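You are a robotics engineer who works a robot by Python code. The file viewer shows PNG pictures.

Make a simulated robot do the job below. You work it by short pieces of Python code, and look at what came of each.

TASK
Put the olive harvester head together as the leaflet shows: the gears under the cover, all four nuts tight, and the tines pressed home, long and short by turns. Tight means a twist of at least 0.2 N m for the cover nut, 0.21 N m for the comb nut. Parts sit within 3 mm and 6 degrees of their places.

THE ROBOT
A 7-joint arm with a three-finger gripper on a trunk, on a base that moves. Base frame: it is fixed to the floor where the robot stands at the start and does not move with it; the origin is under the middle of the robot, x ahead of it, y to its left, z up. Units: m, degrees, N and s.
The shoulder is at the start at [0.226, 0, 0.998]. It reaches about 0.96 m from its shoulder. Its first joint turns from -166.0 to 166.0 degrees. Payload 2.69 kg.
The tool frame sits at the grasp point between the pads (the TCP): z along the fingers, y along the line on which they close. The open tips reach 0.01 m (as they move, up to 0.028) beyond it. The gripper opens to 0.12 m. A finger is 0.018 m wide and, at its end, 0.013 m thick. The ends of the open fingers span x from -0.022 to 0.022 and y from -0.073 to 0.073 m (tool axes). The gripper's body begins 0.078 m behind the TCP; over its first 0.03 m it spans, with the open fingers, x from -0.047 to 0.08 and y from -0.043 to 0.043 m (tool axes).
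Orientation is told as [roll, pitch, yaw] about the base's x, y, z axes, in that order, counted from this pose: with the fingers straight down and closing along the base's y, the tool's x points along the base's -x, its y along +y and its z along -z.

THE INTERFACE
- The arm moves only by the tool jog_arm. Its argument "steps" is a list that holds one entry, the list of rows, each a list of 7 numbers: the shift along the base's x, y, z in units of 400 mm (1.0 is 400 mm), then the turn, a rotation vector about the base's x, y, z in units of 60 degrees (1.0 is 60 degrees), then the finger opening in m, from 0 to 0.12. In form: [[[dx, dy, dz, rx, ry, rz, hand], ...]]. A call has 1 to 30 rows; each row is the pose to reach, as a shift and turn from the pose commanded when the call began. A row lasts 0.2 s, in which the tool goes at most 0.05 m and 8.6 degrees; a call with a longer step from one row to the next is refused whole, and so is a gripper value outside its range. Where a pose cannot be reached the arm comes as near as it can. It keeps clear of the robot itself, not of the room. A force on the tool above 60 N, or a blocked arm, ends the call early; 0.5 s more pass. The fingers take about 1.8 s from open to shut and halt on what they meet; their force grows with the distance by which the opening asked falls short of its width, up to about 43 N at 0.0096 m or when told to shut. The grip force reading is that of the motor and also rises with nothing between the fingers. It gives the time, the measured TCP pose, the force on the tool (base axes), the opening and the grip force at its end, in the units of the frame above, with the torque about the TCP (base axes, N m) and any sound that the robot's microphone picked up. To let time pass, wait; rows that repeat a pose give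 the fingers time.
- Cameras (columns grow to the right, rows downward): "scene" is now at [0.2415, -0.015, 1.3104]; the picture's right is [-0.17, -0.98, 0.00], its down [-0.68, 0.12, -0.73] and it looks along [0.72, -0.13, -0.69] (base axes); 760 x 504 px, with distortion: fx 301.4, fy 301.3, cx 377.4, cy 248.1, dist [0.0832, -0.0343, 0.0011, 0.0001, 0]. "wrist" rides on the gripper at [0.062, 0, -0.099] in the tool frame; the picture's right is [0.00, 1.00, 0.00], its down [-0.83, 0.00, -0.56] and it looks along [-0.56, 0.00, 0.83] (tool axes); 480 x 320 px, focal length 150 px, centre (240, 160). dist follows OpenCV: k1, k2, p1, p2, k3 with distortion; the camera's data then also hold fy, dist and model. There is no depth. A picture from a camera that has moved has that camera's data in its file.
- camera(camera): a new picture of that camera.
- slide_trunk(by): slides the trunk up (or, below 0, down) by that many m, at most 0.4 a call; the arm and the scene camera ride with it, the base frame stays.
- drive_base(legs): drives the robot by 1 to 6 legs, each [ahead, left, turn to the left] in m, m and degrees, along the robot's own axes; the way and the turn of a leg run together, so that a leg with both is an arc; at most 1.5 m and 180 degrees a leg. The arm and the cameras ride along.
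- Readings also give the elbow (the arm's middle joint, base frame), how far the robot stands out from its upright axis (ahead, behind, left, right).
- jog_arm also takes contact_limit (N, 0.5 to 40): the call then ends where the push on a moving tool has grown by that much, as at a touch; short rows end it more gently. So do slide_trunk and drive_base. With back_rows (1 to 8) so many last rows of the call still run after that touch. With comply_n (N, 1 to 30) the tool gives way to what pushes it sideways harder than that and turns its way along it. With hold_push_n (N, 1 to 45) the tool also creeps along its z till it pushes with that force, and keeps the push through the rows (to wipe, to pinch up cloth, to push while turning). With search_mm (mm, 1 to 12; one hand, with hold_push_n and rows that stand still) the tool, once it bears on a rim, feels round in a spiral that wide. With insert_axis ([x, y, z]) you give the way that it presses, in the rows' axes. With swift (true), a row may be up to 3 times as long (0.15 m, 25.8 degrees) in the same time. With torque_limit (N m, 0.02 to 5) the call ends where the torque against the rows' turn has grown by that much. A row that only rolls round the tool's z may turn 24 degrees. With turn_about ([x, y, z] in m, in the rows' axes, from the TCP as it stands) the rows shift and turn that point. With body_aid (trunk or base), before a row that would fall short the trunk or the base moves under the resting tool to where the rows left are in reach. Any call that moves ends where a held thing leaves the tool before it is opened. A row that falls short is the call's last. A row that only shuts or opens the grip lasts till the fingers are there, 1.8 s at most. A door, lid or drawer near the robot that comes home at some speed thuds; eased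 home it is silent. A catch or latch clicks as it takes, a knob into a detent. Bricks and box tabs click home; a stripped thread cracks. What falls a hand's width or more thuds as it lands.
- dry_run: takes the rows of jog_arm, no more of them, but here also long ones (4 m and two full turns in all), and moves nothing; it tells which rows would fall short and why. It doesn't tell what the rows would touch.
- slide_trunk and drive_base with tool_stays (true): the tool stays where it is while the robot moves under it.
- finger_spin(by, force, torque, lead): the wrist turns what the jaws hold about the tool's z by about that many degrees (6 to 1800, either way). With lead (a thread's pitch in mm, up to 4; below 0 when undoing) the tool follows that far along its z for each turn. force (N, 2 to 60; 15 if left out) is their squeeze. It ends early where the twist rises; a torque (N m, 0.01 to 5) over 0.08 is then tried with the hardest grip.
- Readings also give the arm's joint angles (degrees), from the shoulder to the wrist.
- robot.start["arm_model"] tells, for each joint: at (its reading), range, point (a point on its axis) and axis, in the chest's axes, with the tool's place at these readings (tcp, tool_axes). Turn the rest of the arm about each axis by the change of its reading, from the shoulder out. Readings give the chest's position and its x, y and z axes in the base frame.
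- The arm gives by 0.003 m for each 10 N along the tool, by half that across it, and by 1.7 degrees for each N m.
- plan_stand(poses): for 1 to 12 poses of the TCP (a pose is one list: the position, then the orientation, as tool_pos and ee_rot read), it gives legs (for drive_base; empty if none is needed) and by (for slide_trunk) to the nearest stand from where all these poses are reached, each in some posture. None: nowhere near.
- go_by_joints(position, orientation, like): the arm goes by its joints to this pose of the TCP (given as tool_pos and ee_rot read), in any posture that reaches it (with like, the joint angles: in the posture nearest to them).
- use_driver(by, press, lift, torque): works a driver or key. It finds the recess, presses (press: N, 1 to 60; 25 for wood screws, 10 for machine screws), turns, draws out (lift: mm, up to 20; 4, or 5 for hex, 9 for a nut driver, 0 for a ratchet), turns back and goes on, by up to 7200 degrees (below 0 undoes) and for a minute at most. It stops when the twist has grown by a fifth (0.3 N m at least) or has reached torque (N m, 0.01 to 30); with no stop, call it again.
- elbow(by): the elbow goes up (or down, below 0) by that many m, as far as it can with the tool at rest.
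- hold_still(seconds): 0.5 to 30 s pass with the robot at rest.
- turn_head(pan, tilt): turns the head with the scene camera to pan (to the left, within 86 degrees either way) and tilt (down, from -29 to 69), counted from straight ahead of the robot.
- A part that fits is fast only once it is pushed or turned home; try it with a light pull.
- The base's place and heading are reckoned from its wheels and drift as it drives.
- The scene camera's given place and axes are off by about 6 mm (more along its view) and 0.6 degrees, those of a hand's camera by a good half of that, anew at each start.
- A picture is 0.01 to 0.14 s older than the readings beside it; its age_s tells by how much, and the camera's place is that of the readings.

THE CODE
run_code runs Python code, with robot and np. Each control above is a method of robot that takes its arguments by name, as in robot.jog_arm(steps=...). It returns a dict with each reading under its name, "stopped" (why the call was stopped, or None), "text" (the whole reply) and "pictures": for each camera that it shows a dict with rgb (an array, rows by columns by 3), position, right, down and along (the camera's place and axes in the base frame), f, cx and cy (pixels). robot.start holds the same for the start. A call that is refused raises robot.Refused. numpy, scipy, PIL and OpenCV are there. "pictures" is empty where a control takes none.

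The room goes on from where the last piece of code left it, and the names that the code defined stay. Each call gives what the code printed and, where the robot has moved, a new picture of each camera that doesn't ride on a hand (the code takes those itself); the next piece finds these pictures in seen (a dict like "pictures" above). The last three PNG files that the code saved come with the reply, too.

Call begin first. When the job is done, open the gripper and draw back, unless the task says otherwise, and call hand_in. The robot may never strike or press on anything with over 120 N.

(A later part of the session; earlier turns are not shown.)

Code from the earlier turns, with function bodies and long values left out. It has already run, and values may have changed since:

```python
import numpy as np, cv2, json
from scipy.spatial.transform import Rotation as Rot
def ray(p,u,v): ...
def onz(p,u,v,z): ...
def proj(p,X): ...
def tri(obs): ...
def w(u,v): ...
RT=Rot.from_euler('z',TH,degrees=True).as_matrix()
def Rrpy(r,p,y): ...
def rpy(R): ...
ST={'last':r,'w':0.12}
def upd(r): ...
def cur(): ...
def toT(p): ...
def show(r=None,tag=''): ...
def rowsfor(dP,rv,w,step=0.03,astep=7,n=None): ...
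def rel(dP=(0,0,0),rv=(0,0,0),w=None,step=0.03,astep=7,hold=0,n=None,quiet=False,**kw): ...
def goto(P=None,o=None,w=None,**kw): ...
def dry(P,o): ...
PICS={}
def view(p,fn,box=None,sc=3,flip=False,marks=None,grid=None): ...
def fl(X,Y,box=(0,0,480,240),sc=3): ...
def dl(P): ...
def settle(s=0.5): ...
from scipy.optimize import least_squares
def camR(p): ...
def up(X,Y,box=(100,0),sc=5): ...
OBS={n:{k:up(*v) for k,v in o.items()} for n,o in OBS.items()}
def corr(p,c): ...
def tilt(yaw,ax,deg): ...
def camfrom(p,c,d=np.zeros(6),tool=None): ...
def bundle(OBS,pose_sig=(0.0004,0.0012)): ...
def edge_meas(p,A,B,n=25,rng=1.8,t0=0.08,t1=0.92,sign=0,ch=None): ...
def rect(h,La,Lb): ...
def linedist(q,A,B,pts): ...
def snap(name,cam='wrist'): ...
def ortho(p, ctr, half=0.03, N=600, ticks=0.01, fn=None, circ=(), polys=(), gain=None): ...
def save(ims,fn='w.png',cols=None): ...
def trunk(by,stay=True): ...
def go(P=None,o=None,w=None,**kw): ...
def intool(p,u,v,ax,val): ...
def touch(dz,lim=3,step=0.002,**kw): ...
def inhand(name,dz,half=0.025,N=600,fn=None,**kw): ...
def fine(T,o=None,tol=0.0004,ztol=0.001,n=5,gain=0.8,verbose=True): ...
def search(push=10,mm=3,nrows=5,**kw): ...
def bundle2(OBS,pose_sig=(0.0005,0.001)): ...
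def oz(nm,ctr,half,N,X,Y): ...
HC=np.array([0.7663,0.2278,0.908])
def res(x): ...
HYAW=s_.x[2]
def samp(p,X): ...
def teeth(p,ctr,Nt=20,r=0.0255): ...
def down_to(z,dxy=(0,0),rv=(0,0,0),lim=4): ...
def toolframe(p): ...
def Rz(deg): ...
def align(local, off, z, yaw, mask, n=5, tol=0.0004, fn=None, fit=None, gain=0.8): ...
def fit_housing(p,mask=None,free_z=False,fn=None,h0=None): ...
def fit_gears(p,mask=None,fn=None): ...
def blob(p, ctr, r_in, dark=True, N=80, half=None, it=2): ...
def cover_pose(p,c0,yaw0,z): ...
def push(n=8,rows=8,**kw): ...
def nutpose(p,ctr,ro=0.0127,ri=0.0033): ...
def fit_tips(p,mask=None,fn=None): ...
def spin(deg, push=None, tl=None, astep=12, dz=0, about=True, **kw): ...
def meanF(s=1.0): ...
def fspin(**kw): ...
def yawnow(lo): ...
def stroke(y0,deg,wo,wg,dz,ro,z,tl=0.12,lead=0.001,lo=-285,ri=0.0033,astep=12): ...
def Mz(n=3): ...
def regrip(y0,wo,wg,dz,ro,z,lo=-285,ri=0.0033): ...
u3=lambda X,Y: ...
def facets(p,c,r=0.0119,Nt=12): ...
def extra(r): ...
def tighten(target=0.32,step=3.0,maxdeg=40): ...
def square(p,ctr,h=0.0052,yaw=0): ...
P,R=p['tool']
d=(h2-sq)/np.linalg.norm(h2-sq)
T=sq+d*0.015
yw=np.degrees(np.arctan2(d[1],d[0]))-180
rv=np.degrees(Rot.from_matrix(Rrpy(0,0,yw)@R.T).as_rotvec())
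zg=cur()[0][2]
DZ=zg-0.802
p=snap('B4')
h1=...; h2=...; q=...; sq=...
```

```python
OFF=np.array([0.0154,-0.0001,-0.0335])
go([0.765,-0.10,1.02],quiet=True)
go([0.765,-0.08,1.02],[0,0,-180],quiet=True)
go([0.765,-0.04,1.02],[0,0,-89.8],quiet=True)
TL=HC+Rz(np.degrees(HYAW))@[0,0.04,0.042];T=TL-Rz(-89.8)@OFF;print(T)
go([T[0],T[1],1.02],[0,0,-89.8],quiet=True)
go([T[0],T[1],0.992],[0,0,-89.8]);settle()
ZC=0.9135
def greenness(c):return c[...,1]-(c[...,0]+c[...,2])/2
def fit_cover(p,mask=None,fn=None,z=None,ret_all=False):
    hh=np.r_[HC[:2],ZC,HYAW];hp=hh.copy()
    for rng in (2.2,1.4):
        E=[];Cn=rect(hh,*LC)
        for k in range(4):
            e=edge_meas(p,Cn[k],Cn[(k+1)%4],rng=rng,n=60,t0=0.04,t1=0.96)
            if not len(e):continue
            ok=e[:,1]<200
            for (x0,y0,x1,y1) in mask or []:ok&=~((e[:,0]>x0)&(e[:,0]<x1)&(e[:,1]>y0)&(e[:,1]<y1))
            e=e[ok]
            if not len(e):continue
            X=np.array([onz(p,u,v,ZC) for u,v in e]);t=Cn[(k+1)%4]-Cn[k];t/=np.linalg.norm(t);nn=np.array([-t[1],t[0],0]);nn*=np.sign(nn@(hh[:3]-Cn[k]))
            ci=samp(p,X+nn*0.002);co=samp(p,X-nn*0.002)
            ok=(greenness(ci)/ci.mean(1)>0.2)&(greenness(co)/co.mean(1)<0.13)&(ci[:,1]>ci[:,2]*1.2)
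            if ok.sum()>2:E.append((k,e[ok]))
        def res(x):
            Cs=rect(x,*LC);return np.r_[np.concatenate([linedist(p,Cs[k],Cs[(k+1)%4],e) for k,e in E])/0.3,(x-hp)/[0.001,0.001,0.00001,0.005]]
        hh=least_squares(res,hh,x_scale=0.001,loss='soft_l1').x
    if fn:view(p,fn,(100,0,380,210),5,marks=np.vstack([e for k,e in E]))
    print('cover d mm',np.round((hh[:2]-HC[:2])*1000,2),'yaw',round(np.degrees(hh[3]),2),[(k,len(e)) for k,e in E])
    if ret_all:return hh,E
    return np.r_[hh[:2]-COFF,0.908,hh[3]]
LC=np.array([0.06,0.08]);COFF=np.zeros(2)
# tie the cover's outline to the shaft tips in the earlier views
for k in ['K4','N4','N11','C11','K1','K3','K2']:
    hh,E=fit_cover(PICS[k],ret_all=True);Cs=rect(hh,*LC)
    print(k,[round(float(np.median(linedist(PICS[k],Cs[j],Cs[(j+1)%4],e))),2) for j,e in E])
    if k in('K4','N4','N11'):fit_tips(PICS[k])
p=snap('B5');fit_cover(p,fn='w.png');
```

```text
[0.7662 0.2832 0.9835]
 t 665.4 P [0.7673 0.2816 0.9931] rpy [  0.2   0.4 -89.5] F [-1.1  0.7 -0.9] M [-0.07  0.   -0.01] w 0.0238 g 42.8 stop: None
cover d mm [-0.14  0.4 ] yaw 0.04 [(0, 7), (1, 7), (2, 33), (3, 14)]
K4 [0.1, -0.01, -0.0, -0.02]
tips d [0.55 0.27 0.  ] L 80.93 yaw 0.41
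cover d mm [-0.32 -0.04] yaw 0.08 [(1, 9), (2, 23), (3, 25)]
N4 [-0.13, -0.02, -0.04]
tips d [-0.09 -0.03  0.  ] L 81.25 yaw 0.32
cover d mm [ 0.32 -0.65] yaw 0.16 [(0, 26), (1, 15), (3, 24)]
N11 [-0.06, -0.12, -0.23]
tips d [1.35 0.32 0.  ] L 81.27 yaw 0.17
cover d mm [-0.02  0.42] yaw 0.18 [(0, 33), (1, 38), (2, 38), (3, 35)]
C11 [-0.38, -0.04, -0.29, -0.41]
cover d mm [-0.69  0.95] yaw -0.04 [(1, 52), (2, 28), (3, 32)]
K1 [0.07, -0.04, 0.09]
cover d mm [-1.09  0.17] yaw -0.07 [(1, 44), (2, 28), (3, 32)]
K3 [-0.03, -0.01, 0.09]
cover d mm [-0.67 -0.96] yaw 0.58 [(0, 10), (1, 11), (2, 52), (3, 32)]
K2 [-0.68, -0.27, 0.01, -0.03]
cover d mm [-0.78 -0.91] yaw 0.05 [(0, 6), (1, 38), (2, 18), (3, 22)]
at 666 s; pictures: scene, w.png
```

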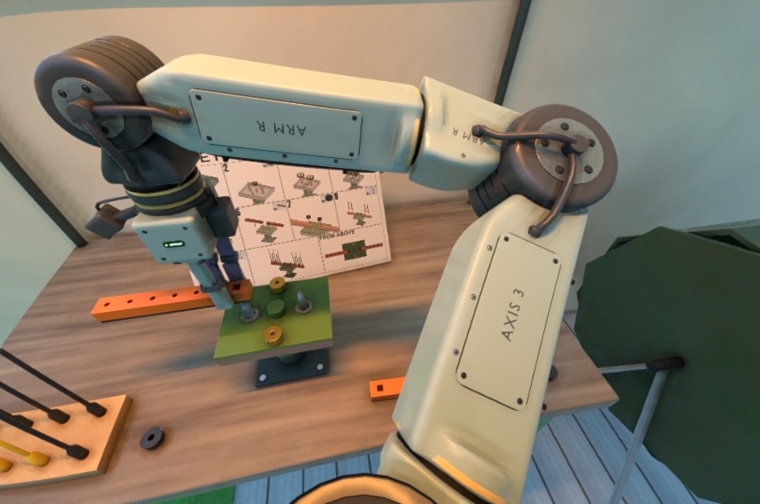

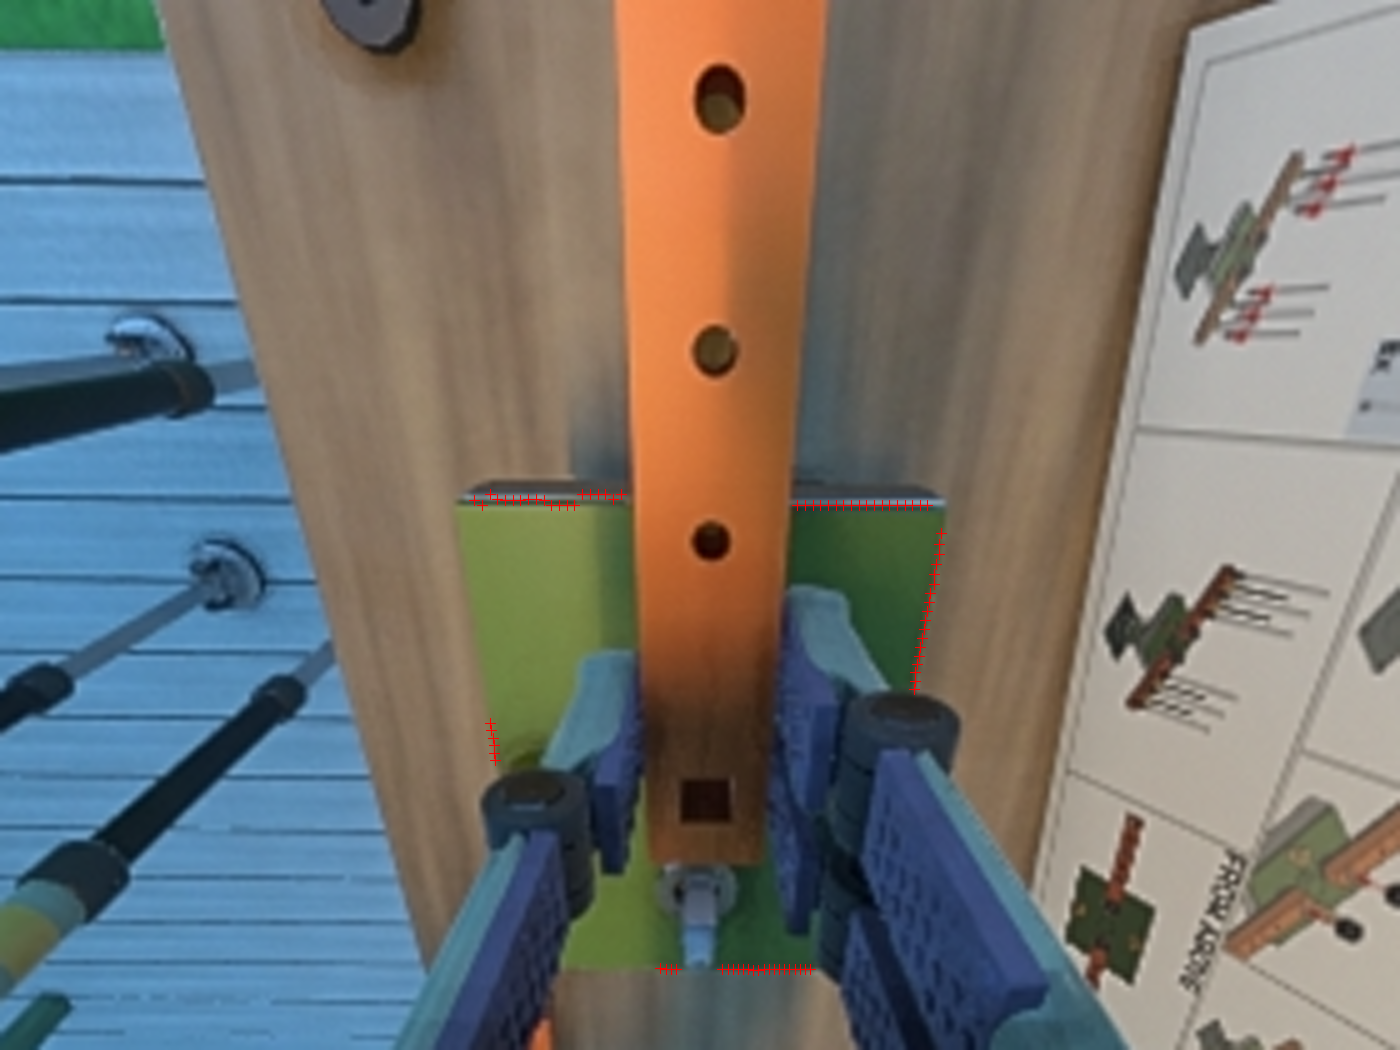

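```python
COFF=np.array([-0.00055,-0.0003])
def fit_cover_avg(p,mask=None,fn=None):
    hh=fit_cover(p,mask,fn);hh[:2]=HC[:2]+(hh[:2]-HC[:2])*0.7;return hh
align((0,0.04),OFF,0.989,-89.8,None,fit=fit_cover_avg,tol=0.0005)
r=rel([0,0,-0.03],step=0.001,contact_limit=3)
p=snap('B6');view(p,'w.png',(190,110,290,200),9,grid=10,);
```

```text
cover d mm [-0.85 -0.78] yaw -0.02 [(0, 7), (1, 38), (2, 18), (3, 13)]
  err [-1.2  1.7 -4.3] [-0.4  0.2 -0.3]
cover d mm [-0.49 -0.08] yaw -0.03 [(0, 8), (1, 34), (2, 17), (3, 6)]
  err [-0.3 -0.   0.7] [ 0.3  0.  -0.2]
 t 666.4 P [0.7665 0.2836 0.9883] rpy [  0.   -0.3 -89.6] F [ 0.6  0.7 -1.5] M [-0.05 -0.02 -0.04] w 0.0238 g 43.1 stop: None
 t 671.3 P [0.7665 0.2836 0.9693] rpy [  0.1  -0.2 -89.5] F [-0.5 -0.4 -0.9] M [-0.11 -0.02 -0.03] w 0.0238 g 43.2 stop: stopped in row 22: the force on the tool changed by as much as was asked; the commanded pose now lies on the row's line, as far along as the tool got
at 671 s; pictures: scene, w.png
```

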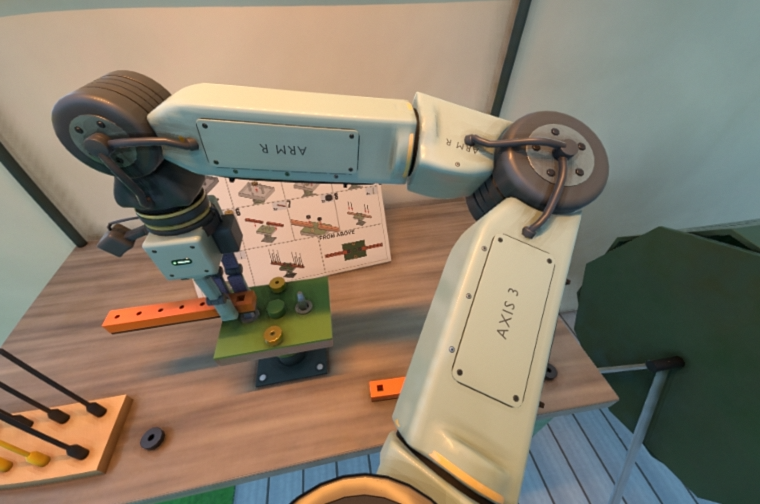

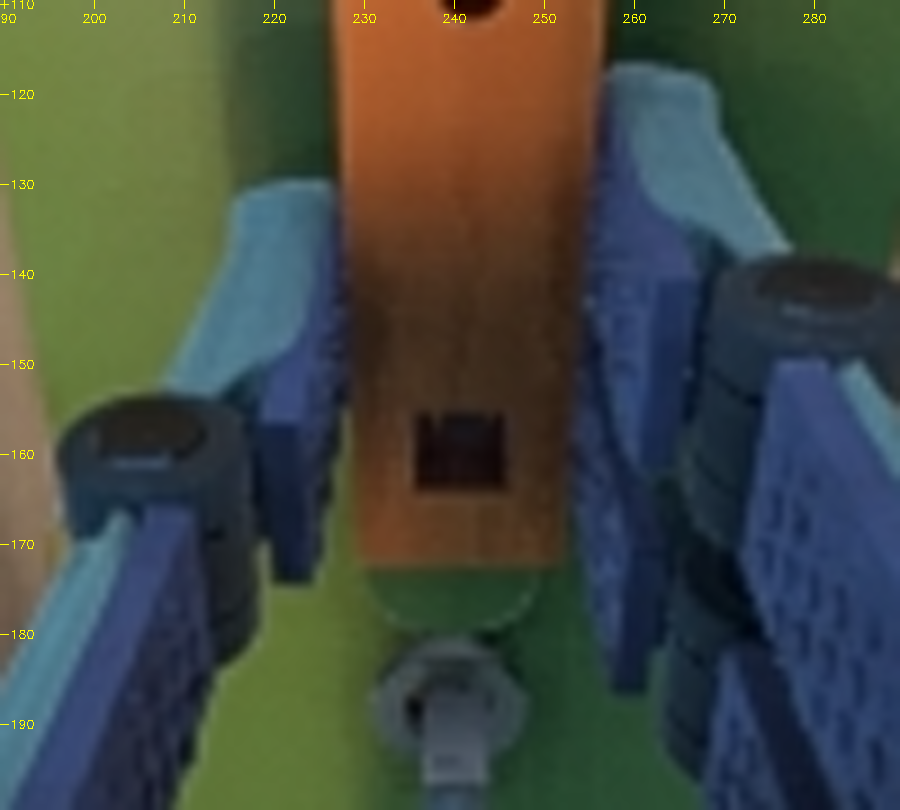

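```python
r=search(8,2)
p=snap('B7');view(p,'w.png',(190,110,290,200),9,grid=10);
```

```text
t 680.7 P [0.7663 0.2821 0.95  ] rpy [  0.4  -0.2 -90. ] F [0.8 0.1 0.1] M [-0.07 -0.01  0.04] w 0.0238 g 42.9 stop: stopped in row 5: it sank and bears again, or is held from two sides; the commanded pose is now the measured one
{'mean force': [0.62, -0.71, 5.62], "joints allow a turn about the tool's z of": [180.0, -170.0], 'the tool went since the first touch': [0.0, -0.0001, 0.0001], 'stopped in row 5': 'it sank and bears again, or is held from two sides; the commanded pose is now the measured one'}
at 681 s; pictures: scene, w.png
```

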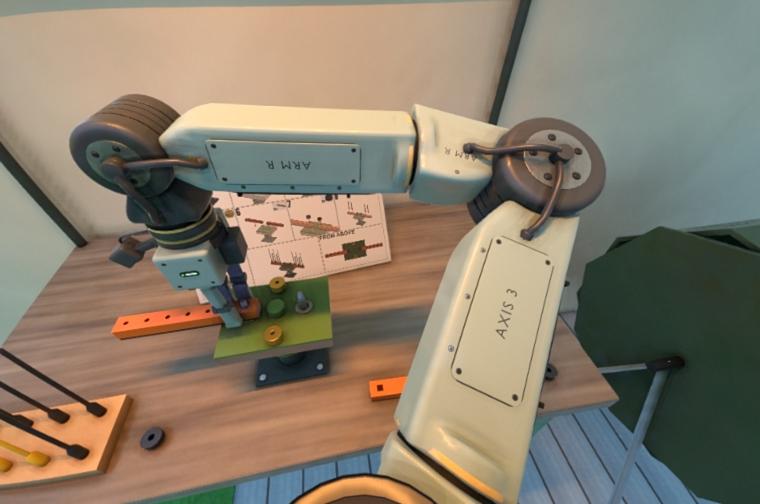

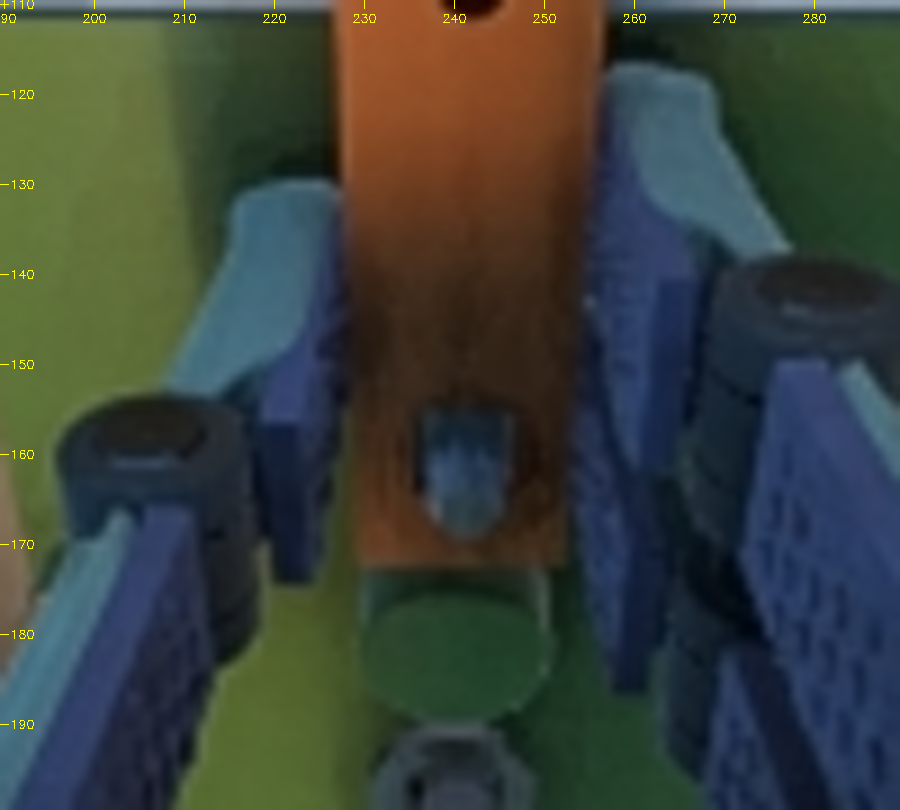

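```python
rel(w=0.036,hold=2)
rel([0,0,0.03],step=0.01,quiet=True);rel([0,0,0.03],quiet=True)
p=snap('B8');ortho(p,[HC[0],HC[1]+0.08,0.939],half=0.09,N=900,fn='w.png')
go([0.72,0.07,1.02],w=0.06,quiet=True)
go([0.68,0.06,0.99],[0,0,-90],quiet=True);print(ST['last']['joint angles'])
for P in ([0.669,0.068,0.813],):print(dry(P,[0,0,-90]))
```

```text
t 681.7 P [0.7664 0.282  0.9501] rpy [  0.4  -0.2 -90. ] F [-0.5 -0.3  0.3] M [ 0.01 -0.02 -0.01] w 0.0364 g 0.1 stop: None
[91.8, 105.7, -50.5, 136.6, -49.9, 103.1, -34.7]
would fall short: row 3, 4 (row 3: joint 4 at its end (1 is at the shoulder); short by 0.033 m and 0.0 degrees; the last pose is in reach with the trunk moved by -0.1 m; with body_aid the robot looks for a place from which the rows are in reach)
at 686 s; pictures: scene, w.png
```

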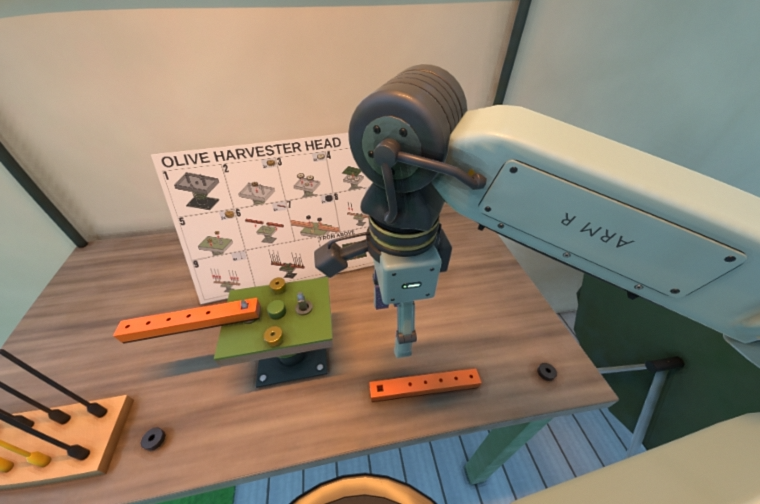

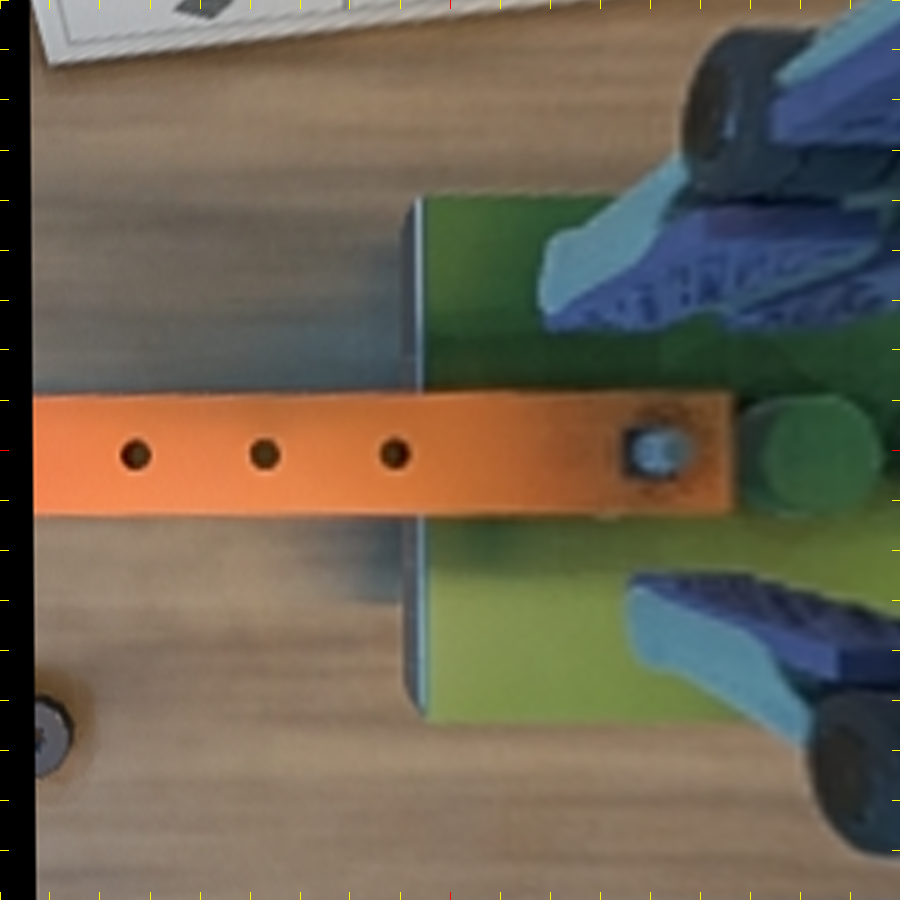

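```python
go([0.665,0.06,0.99],quiet=True)
trunk(-0.11,stay=False)
trunk(-0.05)
go([0.668,0.062,0.845],[0,0,-90],w=0.045);settle();print(ST['last']['joint angles'],RT.T@np.array(ST['last']['elbow']))
p=snap('B9');view(p,'w0.png',(100,0,380,220),5,grid=20)
ortho(p,[0.669,0.03,0.803],half=0.08,N=800,fn='w1.png')
print(tri([(PICS['F2'],*u3(1233,637)),(PICS['H2'],*OBS['H2']['csq'])]),onz(PICS['B1'],*up(1090,683),0.803))
```

```text
t 688.9 P [0.6667 0.0619 0.8824] rpy [ -0.1  -0.3 -90.1] F [ 0.4 -0.1 -0.2] M [-0.03 -0.01 -0.04] w 0.0603 g 0.1 stop: None
[93.4, 105.5, -48.8, 138.1, -48.1, 103.3, -34.4] [ 0.4491 -0.2099  1.0111] [-0.468, 0.146] [0.3677, -0.0101, 0.893]
 t 690.4 P [0.6667 0.0619 0.8828] rpy [ -0.1  -0.3 -90.1] F [ 0.4 -0.1 -0.9] M [-0.01 -0.01 -0.02] w 0.0603 g 0.1 stop: None
[92.7, 109.3, -43.5, 131.4, -42.9, 107.4, -35.3] [ 0.4537 -0.1983  0.9873] [-0.418, 0.196] [0.3673, -0.0091, 0.8419]
 t 691.1 P [0.6682 0.0611 0.8421] rpy [ -0.1   0.2 -89.9] F [ 0.   0.2 -0.3] M [-0.02 -0.03 -0.01] w 0.0453 g 0.0 stop: None
[92.9, 106.0, -47.5, 136.2, -46.9, 104.4, -34.6] [ 0.4509 -0.2082  0.9642]
(array([0.669 , 0.0825, 0.802 ]), [0.1, 0.1]) [ 0.6641 -0.0719  0.803 ]
at 692 s; pictures: scene, w0.png, w1.png
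```

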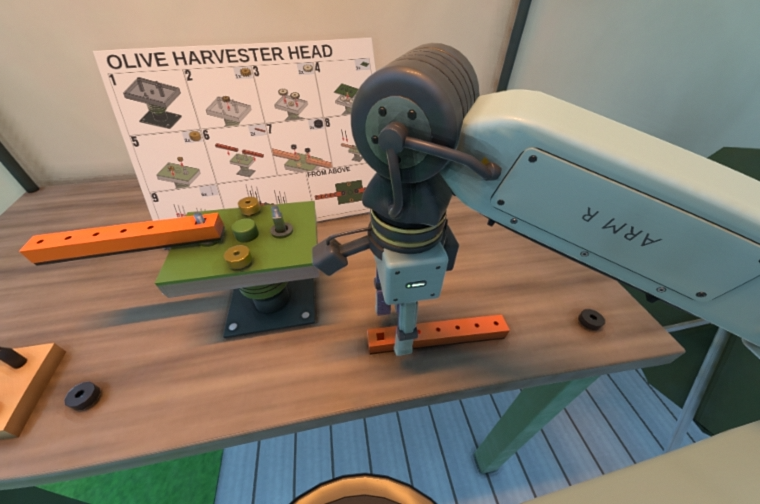

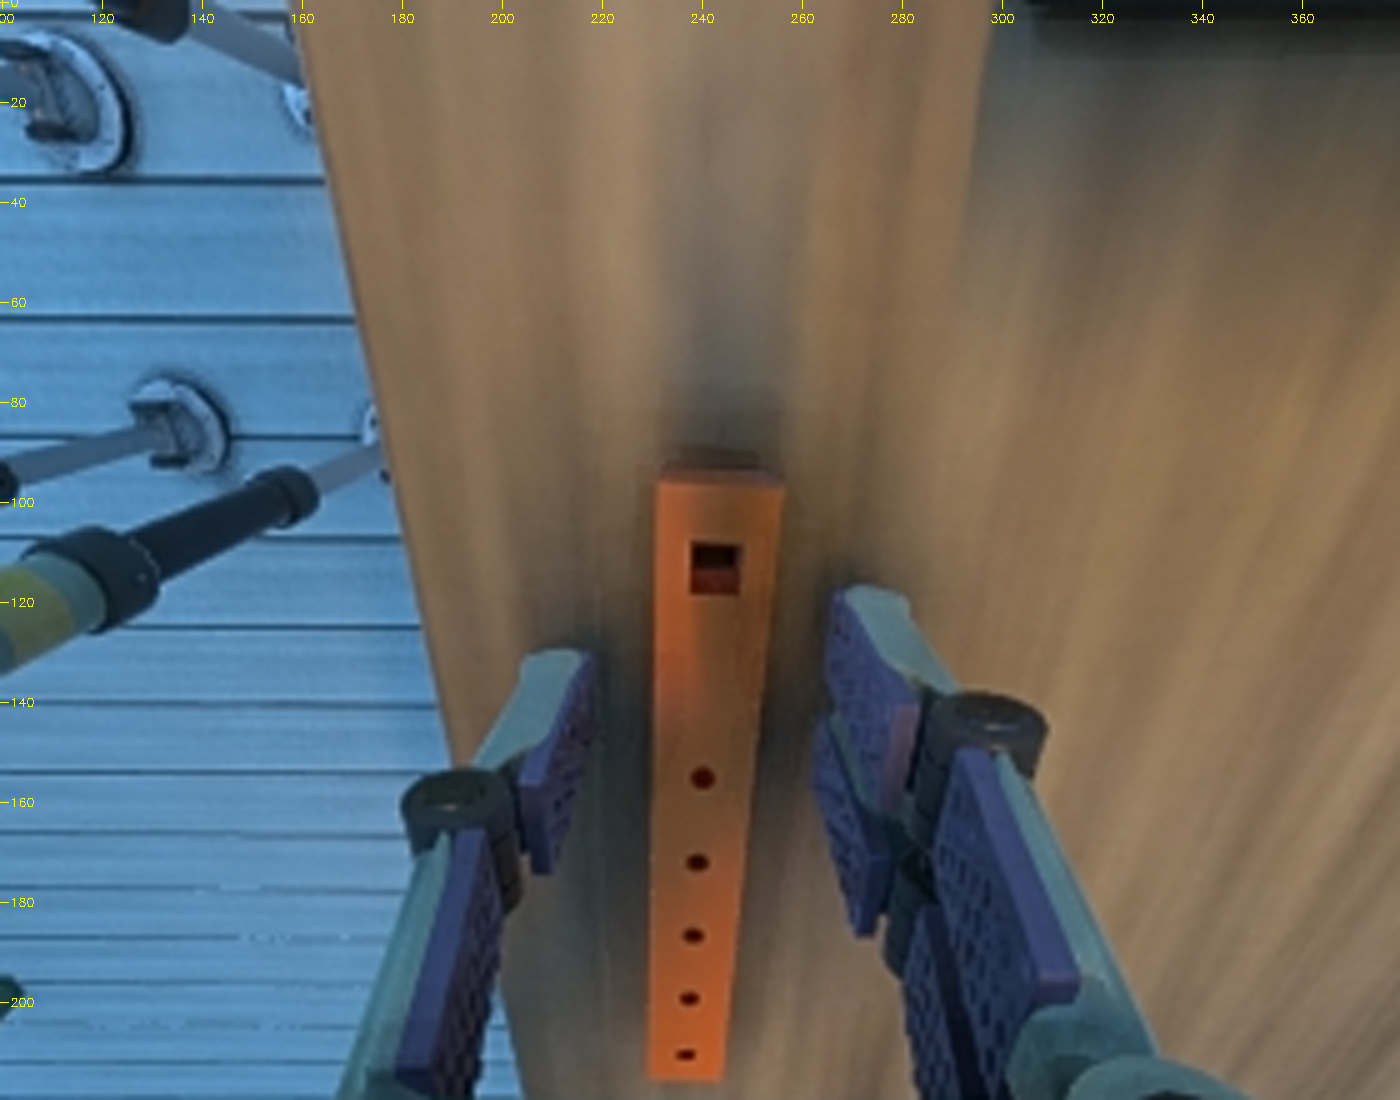

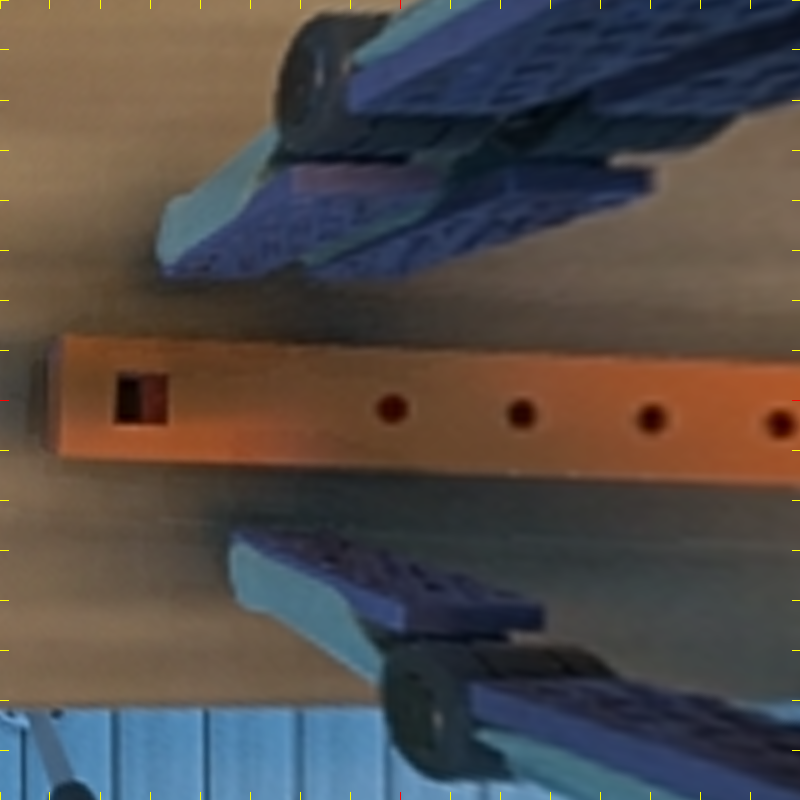

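```python
p=PICS['B9'];P,R=p['tool'];sq=square(p,[0.6692,0.0817,0.803],yaw=-2.2);h2=blob(p,[0.6652,-0.020,0.803],0.0031);d=(h2-sq)/np.linalg.norm(h2-sq);yw=np.degrees(np.arctan2(d[1],d[0]));print(sq,h2,np.linalg.norm(h2-sq),yw)
T=sq+d*0.015
rv=np.degrees(Rot.from_matrix(Rrpy(0,0,yw)@R.T).as_rotvec())
rel([T[0]-P[0],T[1]-P[1],-0.008],rv,quiet=True)
print(dry([T[0],T[1],0.813],[0,0,yw]))
down_to(0.813)
rel(w=0.012,hold=3);zg=cur()[0][2]
rel([0,0,0.012],step=0.004);settle();show()
DZ=zg-0.803;p=snap('B10')
q=toolframe(p);sq=square(q,[-0.015,0,-DZ]);h1=blob(q,[0.035,0,-DZ],0.0031);h2=blob(q,[0.061,0,-DZ],0.0031);print(sq,h1,h2)
ortho(q,[0.025,0,-DZ],half=0.06,N=900,fn='w.png',circ=[(sq,0.0052),(h1,.0031),(h2,.0031)]);
```

```text
[0.6694 0.0817 0.803 ] [ 0.6653 -0.0207  0.803 ] 0.10244496635248308 -92.29068722578457
every row is in reach
 t 693.5 P [0.6663 0.0695 0.8144] rpy [ -0.1   0.  -92.6] F [-0.5 -0.1 -0.3] M [0.02 0.02 0.01] w 0.0453 g 0.0 stop: None
 t 695.3 P [0.6663 0.0696 0.8144] rpy [ -0.1   0.  -92.6] F [-0.6 -0.3  0.7] M [0.03 0.01 0.03] w 0.0239 g 42.6 stop: None
 t 696.3 P [0.6688 0.0682 0.8285] rpy [ -0.1   0.1 -92.6] F [-0.4  0.4 -0.9] M [0.09 0.   0.01] w 0.0239 g 43.3 stop: None
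 t 696.8 P [0.6689 0.068  0.8281] rpy [ -0.1   0.1 -92.6] F [ 0.7 -0.4 -1.7] M [ 0.1  -0.02 -0.01] w 0.0239 g 42.6 stop: None
[-0.0135 -0.0005 -0.0114] [ 0.0363 -0.0004 -0.0114] [ 0.0622 -0.0005 -0.0114]
at 697 s; pictures: scene, w.png
```

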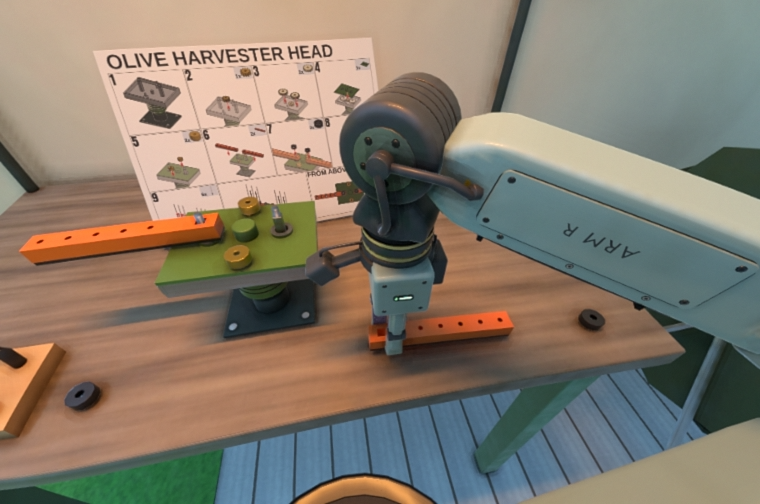

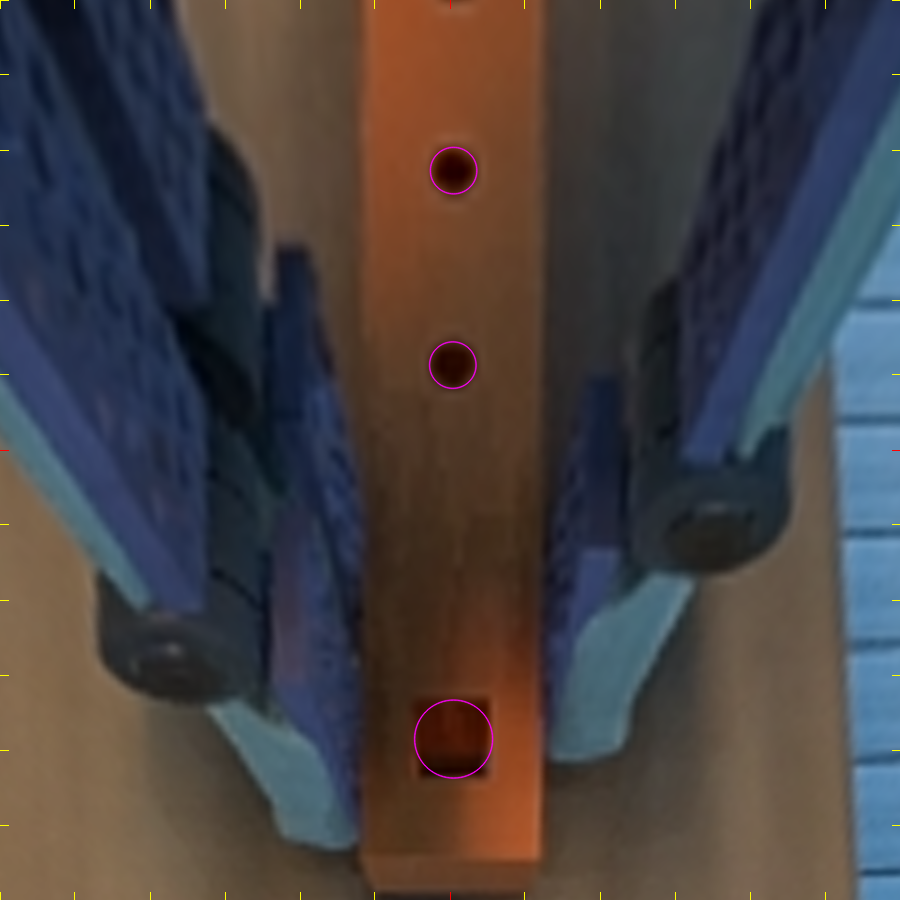

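```python
OFF=np.array([-0.0134,-0.0004,-0.0344])
rel([0,-0.005,0.03],quiet=True)
trunk(0.16,stay=False)
TR=HC+Rz(np.degrees(HYAW))@[0,-0.04,0.042];T=TR-Rz(-89.8)@OFF;print(T)
go([T[0],T[1],1.02],[0,0,-89.8],quiet=True)
go([T[0],T[1],0.992],[0,0,-89.8])
def fit_lefttip(p,mask=None,fn=None):
    hh=fit_cover(p,mask,fn);t=blob(p,TL,0.0036,dark=False);print(' tip d',(t-TL)*1000)
    if np.abs(t-TL).max()<0.0025:hh[:2]=HC[:2]+(t-TL)[:2]*0.7+(hh[:2]-HC[:2])*0.2
    return hh
align((0,-0.04),OFF,0.990,-89.8,None,fit=fit_lefttip,tol=0.0005,fn='w0.png')
r=rel([0,0,-0.03],step=0.001,contact_limit=3)
p=snap('B11');view(p,'w.png',(190,90,290,180),9,grid=10,);
```

```text
t 700.1 P [0.6682 0.0634 1.016 ] rpy [ -0.1   0.1 -92.6] F [ 0.3 -0.4 -1.3] M [0.07 0.01 0.01] w 0.0239 g 41.7 stop: None
[93.2, 108.3, -46.0, 134.3, -44.8, 104.7, -32.6] [ 0.449  -0.2037  1.1365] [-0.578, 0.036] [0.3669, -0.0101, 0.9994]
[0.7669 0.1744 0.9844]
 t 702.2 P [0.7661 0.1743 0.9914] rpy [  0.2   0.  -89.8] F [-0.  -0.4 -0.9] M [ 0.12  0.01 -0.01] w 0.0239 g 43.2 stop: None
cover d mm [-0.33  0.  ] yaw -0.02 [(0, 7), (2, 29)]
 tip d [0.3489 0.4493 0.    ]
  err [ 1.   0.5 -1.4] [-0.   0.2  0. ]
cover d mm [-0.15 -0.  ] yaw 0.04 [(0, 3), (2, 27)]
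 tip d [0.7087 0.8096 0.    ]
  err [1.1 0.3 0.2] [-0.   0.2 -0.1]
cover d mm [-1.76 -1.96] yaw 0.01 [(0, 12), (2, 28), (3, 5)]
 tip d [-0.9208 -0.3333  0.    ]
  err [-0.3 -0.9  1.3] [-0.   0.1 -0.1]
cover d mm [-1.32 -0.  ] yaw 0.05 [(0, 4), (2, 27)]
 tip d [-0.5392 -0.0102  0.    ]
  err [-0.   0.9 -1.4] [-0.1  0.2 -0.1]
cover d mm [-1.16 -0.  ] yaw 0.18 [(0, 7), (2, 28)]
 tip d [-0.2397  1.3458  0.    ]
  err [-0.2 -0.8  0.1] [-0.   0.2 -0.1]
 t 704.2 P [0.7667 0.1762 0.9899] rpy [  0.2   0.  -89.7] F [ 0.6  0.2 -0.5] M [ 0.05  0.01 -0.01] w 0.0239 g 42.9 stop: None
 t 709.0 P [0.7676 0.1752 0.9706] rpy [  0.2   0.  -89.7] F [-0.5 -0.   0.7] M [0.1  0.01 0.04] w 0.0239 g 43.3 stop: stopped in row 21: the force on the tool changed by as much as was asked; the commanded pose now lies on the row's line, as far along as the tool got
at 709 s; pictures: scene, w0.png, w.png
```

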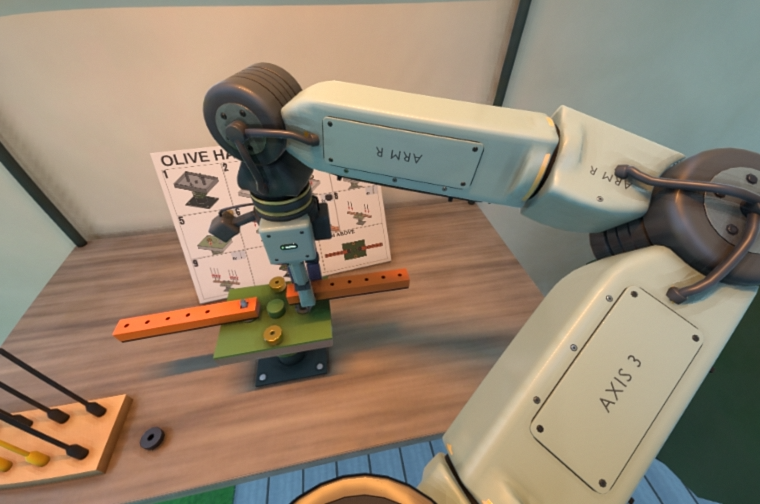

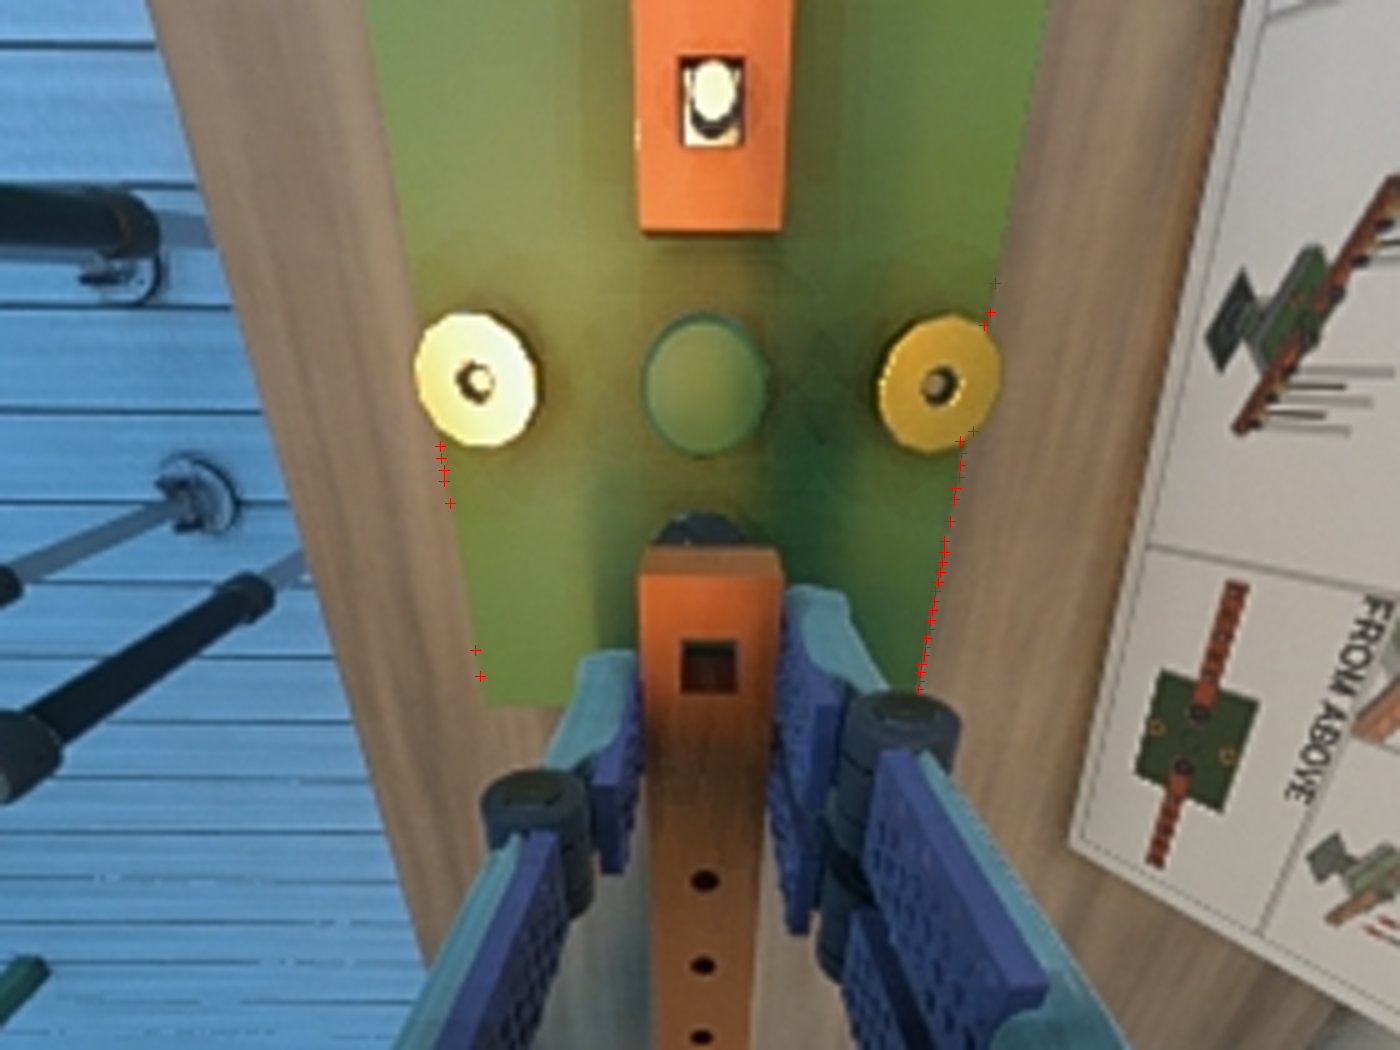

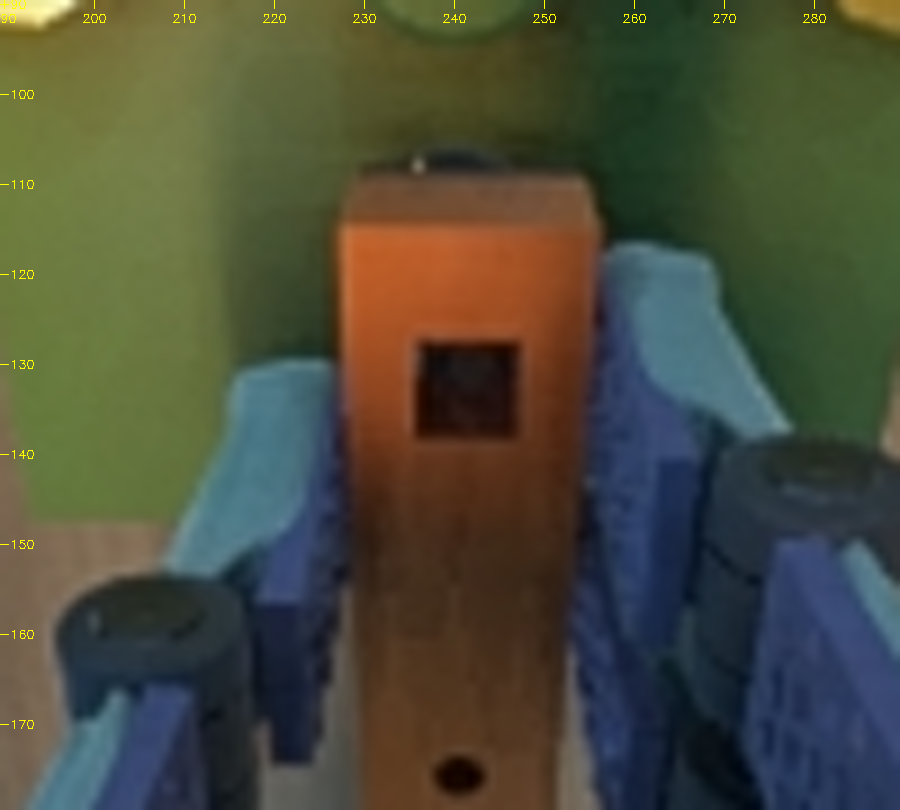

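```python
r=search(8,2)
p=snap('B12');view(p,'w.png',(190,90,290,180),9,grid=10)
if cur()[0][2]<0.953:
    rel(w=0.036,hold=2)
    rel([0,0,0.03],step=0.01,quiet=True);rel([0,0,0.03],quiet=True)
```

```text
t 712.5 P [0.7662 0.1746 0.952 ] rpy [ -0.4  -0.2 -89.8] F [ 0.2 -0.2  0. ] M [ 0.08 -0.01  0.02] w 0.0239 g 42.6 stop: stopped in row 5: it sank and bears again, or is held from two sides; the commanded pose is now the measured one
{'mean force': [-0.65, -0.54, 2.09], "joints allow a turn about the tool's z of": [50.0, -160.0], 'the tool went since the first touch': [-0.0002, -0.0001, -0.0189], 'stopped in row 5': 'it sank and bears again, or is held from two sides; the commanded pose is now the measured one'}
 t 713.4 P [0.7661 0.1746 0.952 ] rpy [ -0.4  -0.2 -89.8] F [-0.6  0.8  0. ] M [-0.01 -0.   -0.01] w 0.0356 g 0.1 stop: None
at 715 s; pictures: scene, w.png
```

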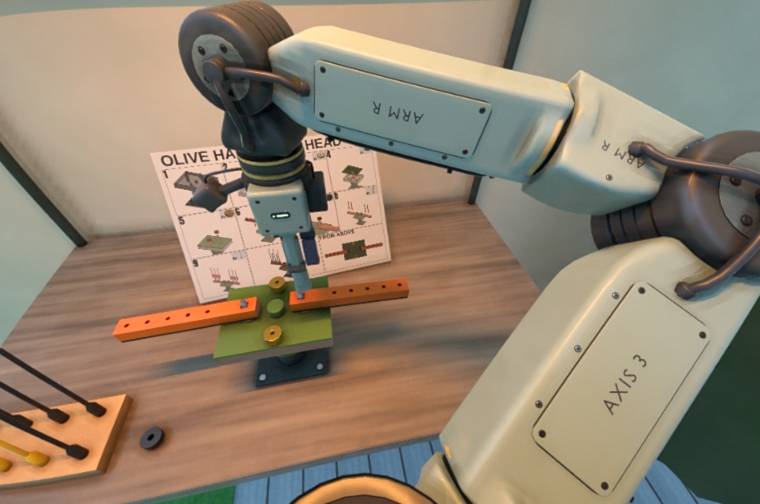

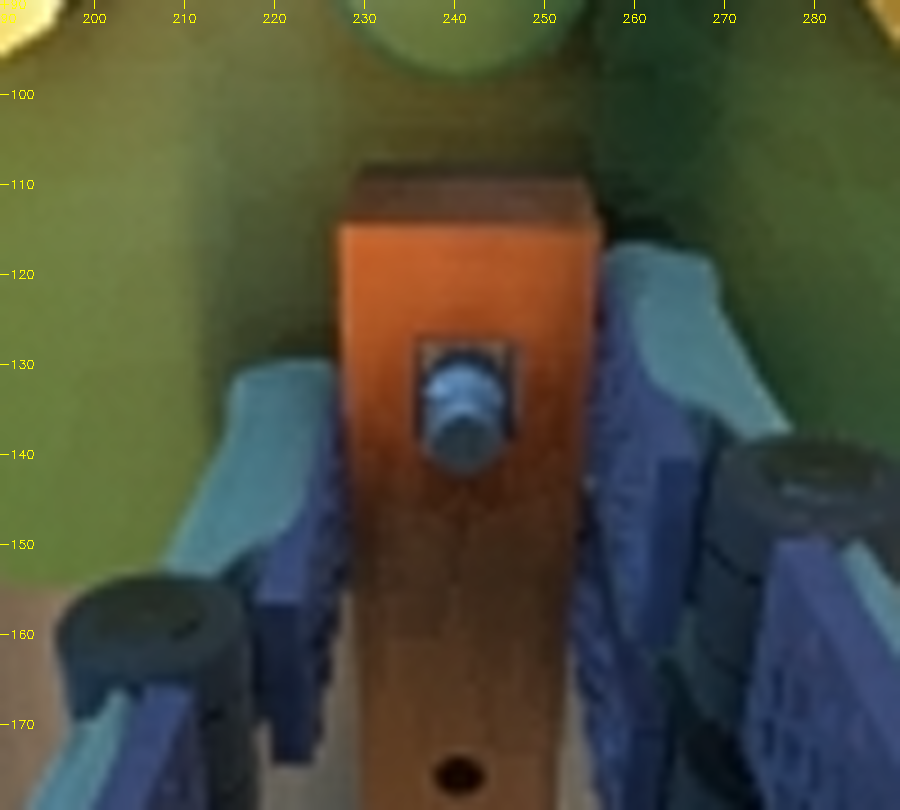

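```python
go([0.66,-0.2,1.01],[0,0,-90],w=0.05,quiet=True)
print(dry([0.654,-0.206,0.81],[0,0,-90]))
go([0.654,-0.206,0.84],[0,0,-90]);settle();print(ST['last']['joint angles'],RT.T@np.array(ST['last']['elbow']))
p=snap('M1');c1=blob(p,[0.654,-0.206,0.795],0.0042);print(c1)
print(tri([(p,*proj(p,c1)[0]),(PICS['G8'],*u3(269,371)),(PICS['F1'],*u3(1247,530))]))
ortho(p,c1,half=0.025,N=700,fn='w.png',ticks=0.005,gain=0.6);
```

```text
every row is in reach
 t 720.1 P [ 0.6509 -0.2076  0.8394] rpy [  0.3  -0.  -90.2] F [0.8 0.5 0.5] M [-0.01 -0.02  0.01] w 0.0496 g 0.1 stop: None
[119.8, 91.3, -78.5, 123.0, -82.6, 98.7, -85.7] [ 0.292  -0.1947  1.0152]
[ 0.6567 -0.2066  0.795 ]
(array([ 0.6564, -0.2061,  0.795 ]), [0.6, 1.2, 0.8])
at 721 s; pictures: scene, w.png
```

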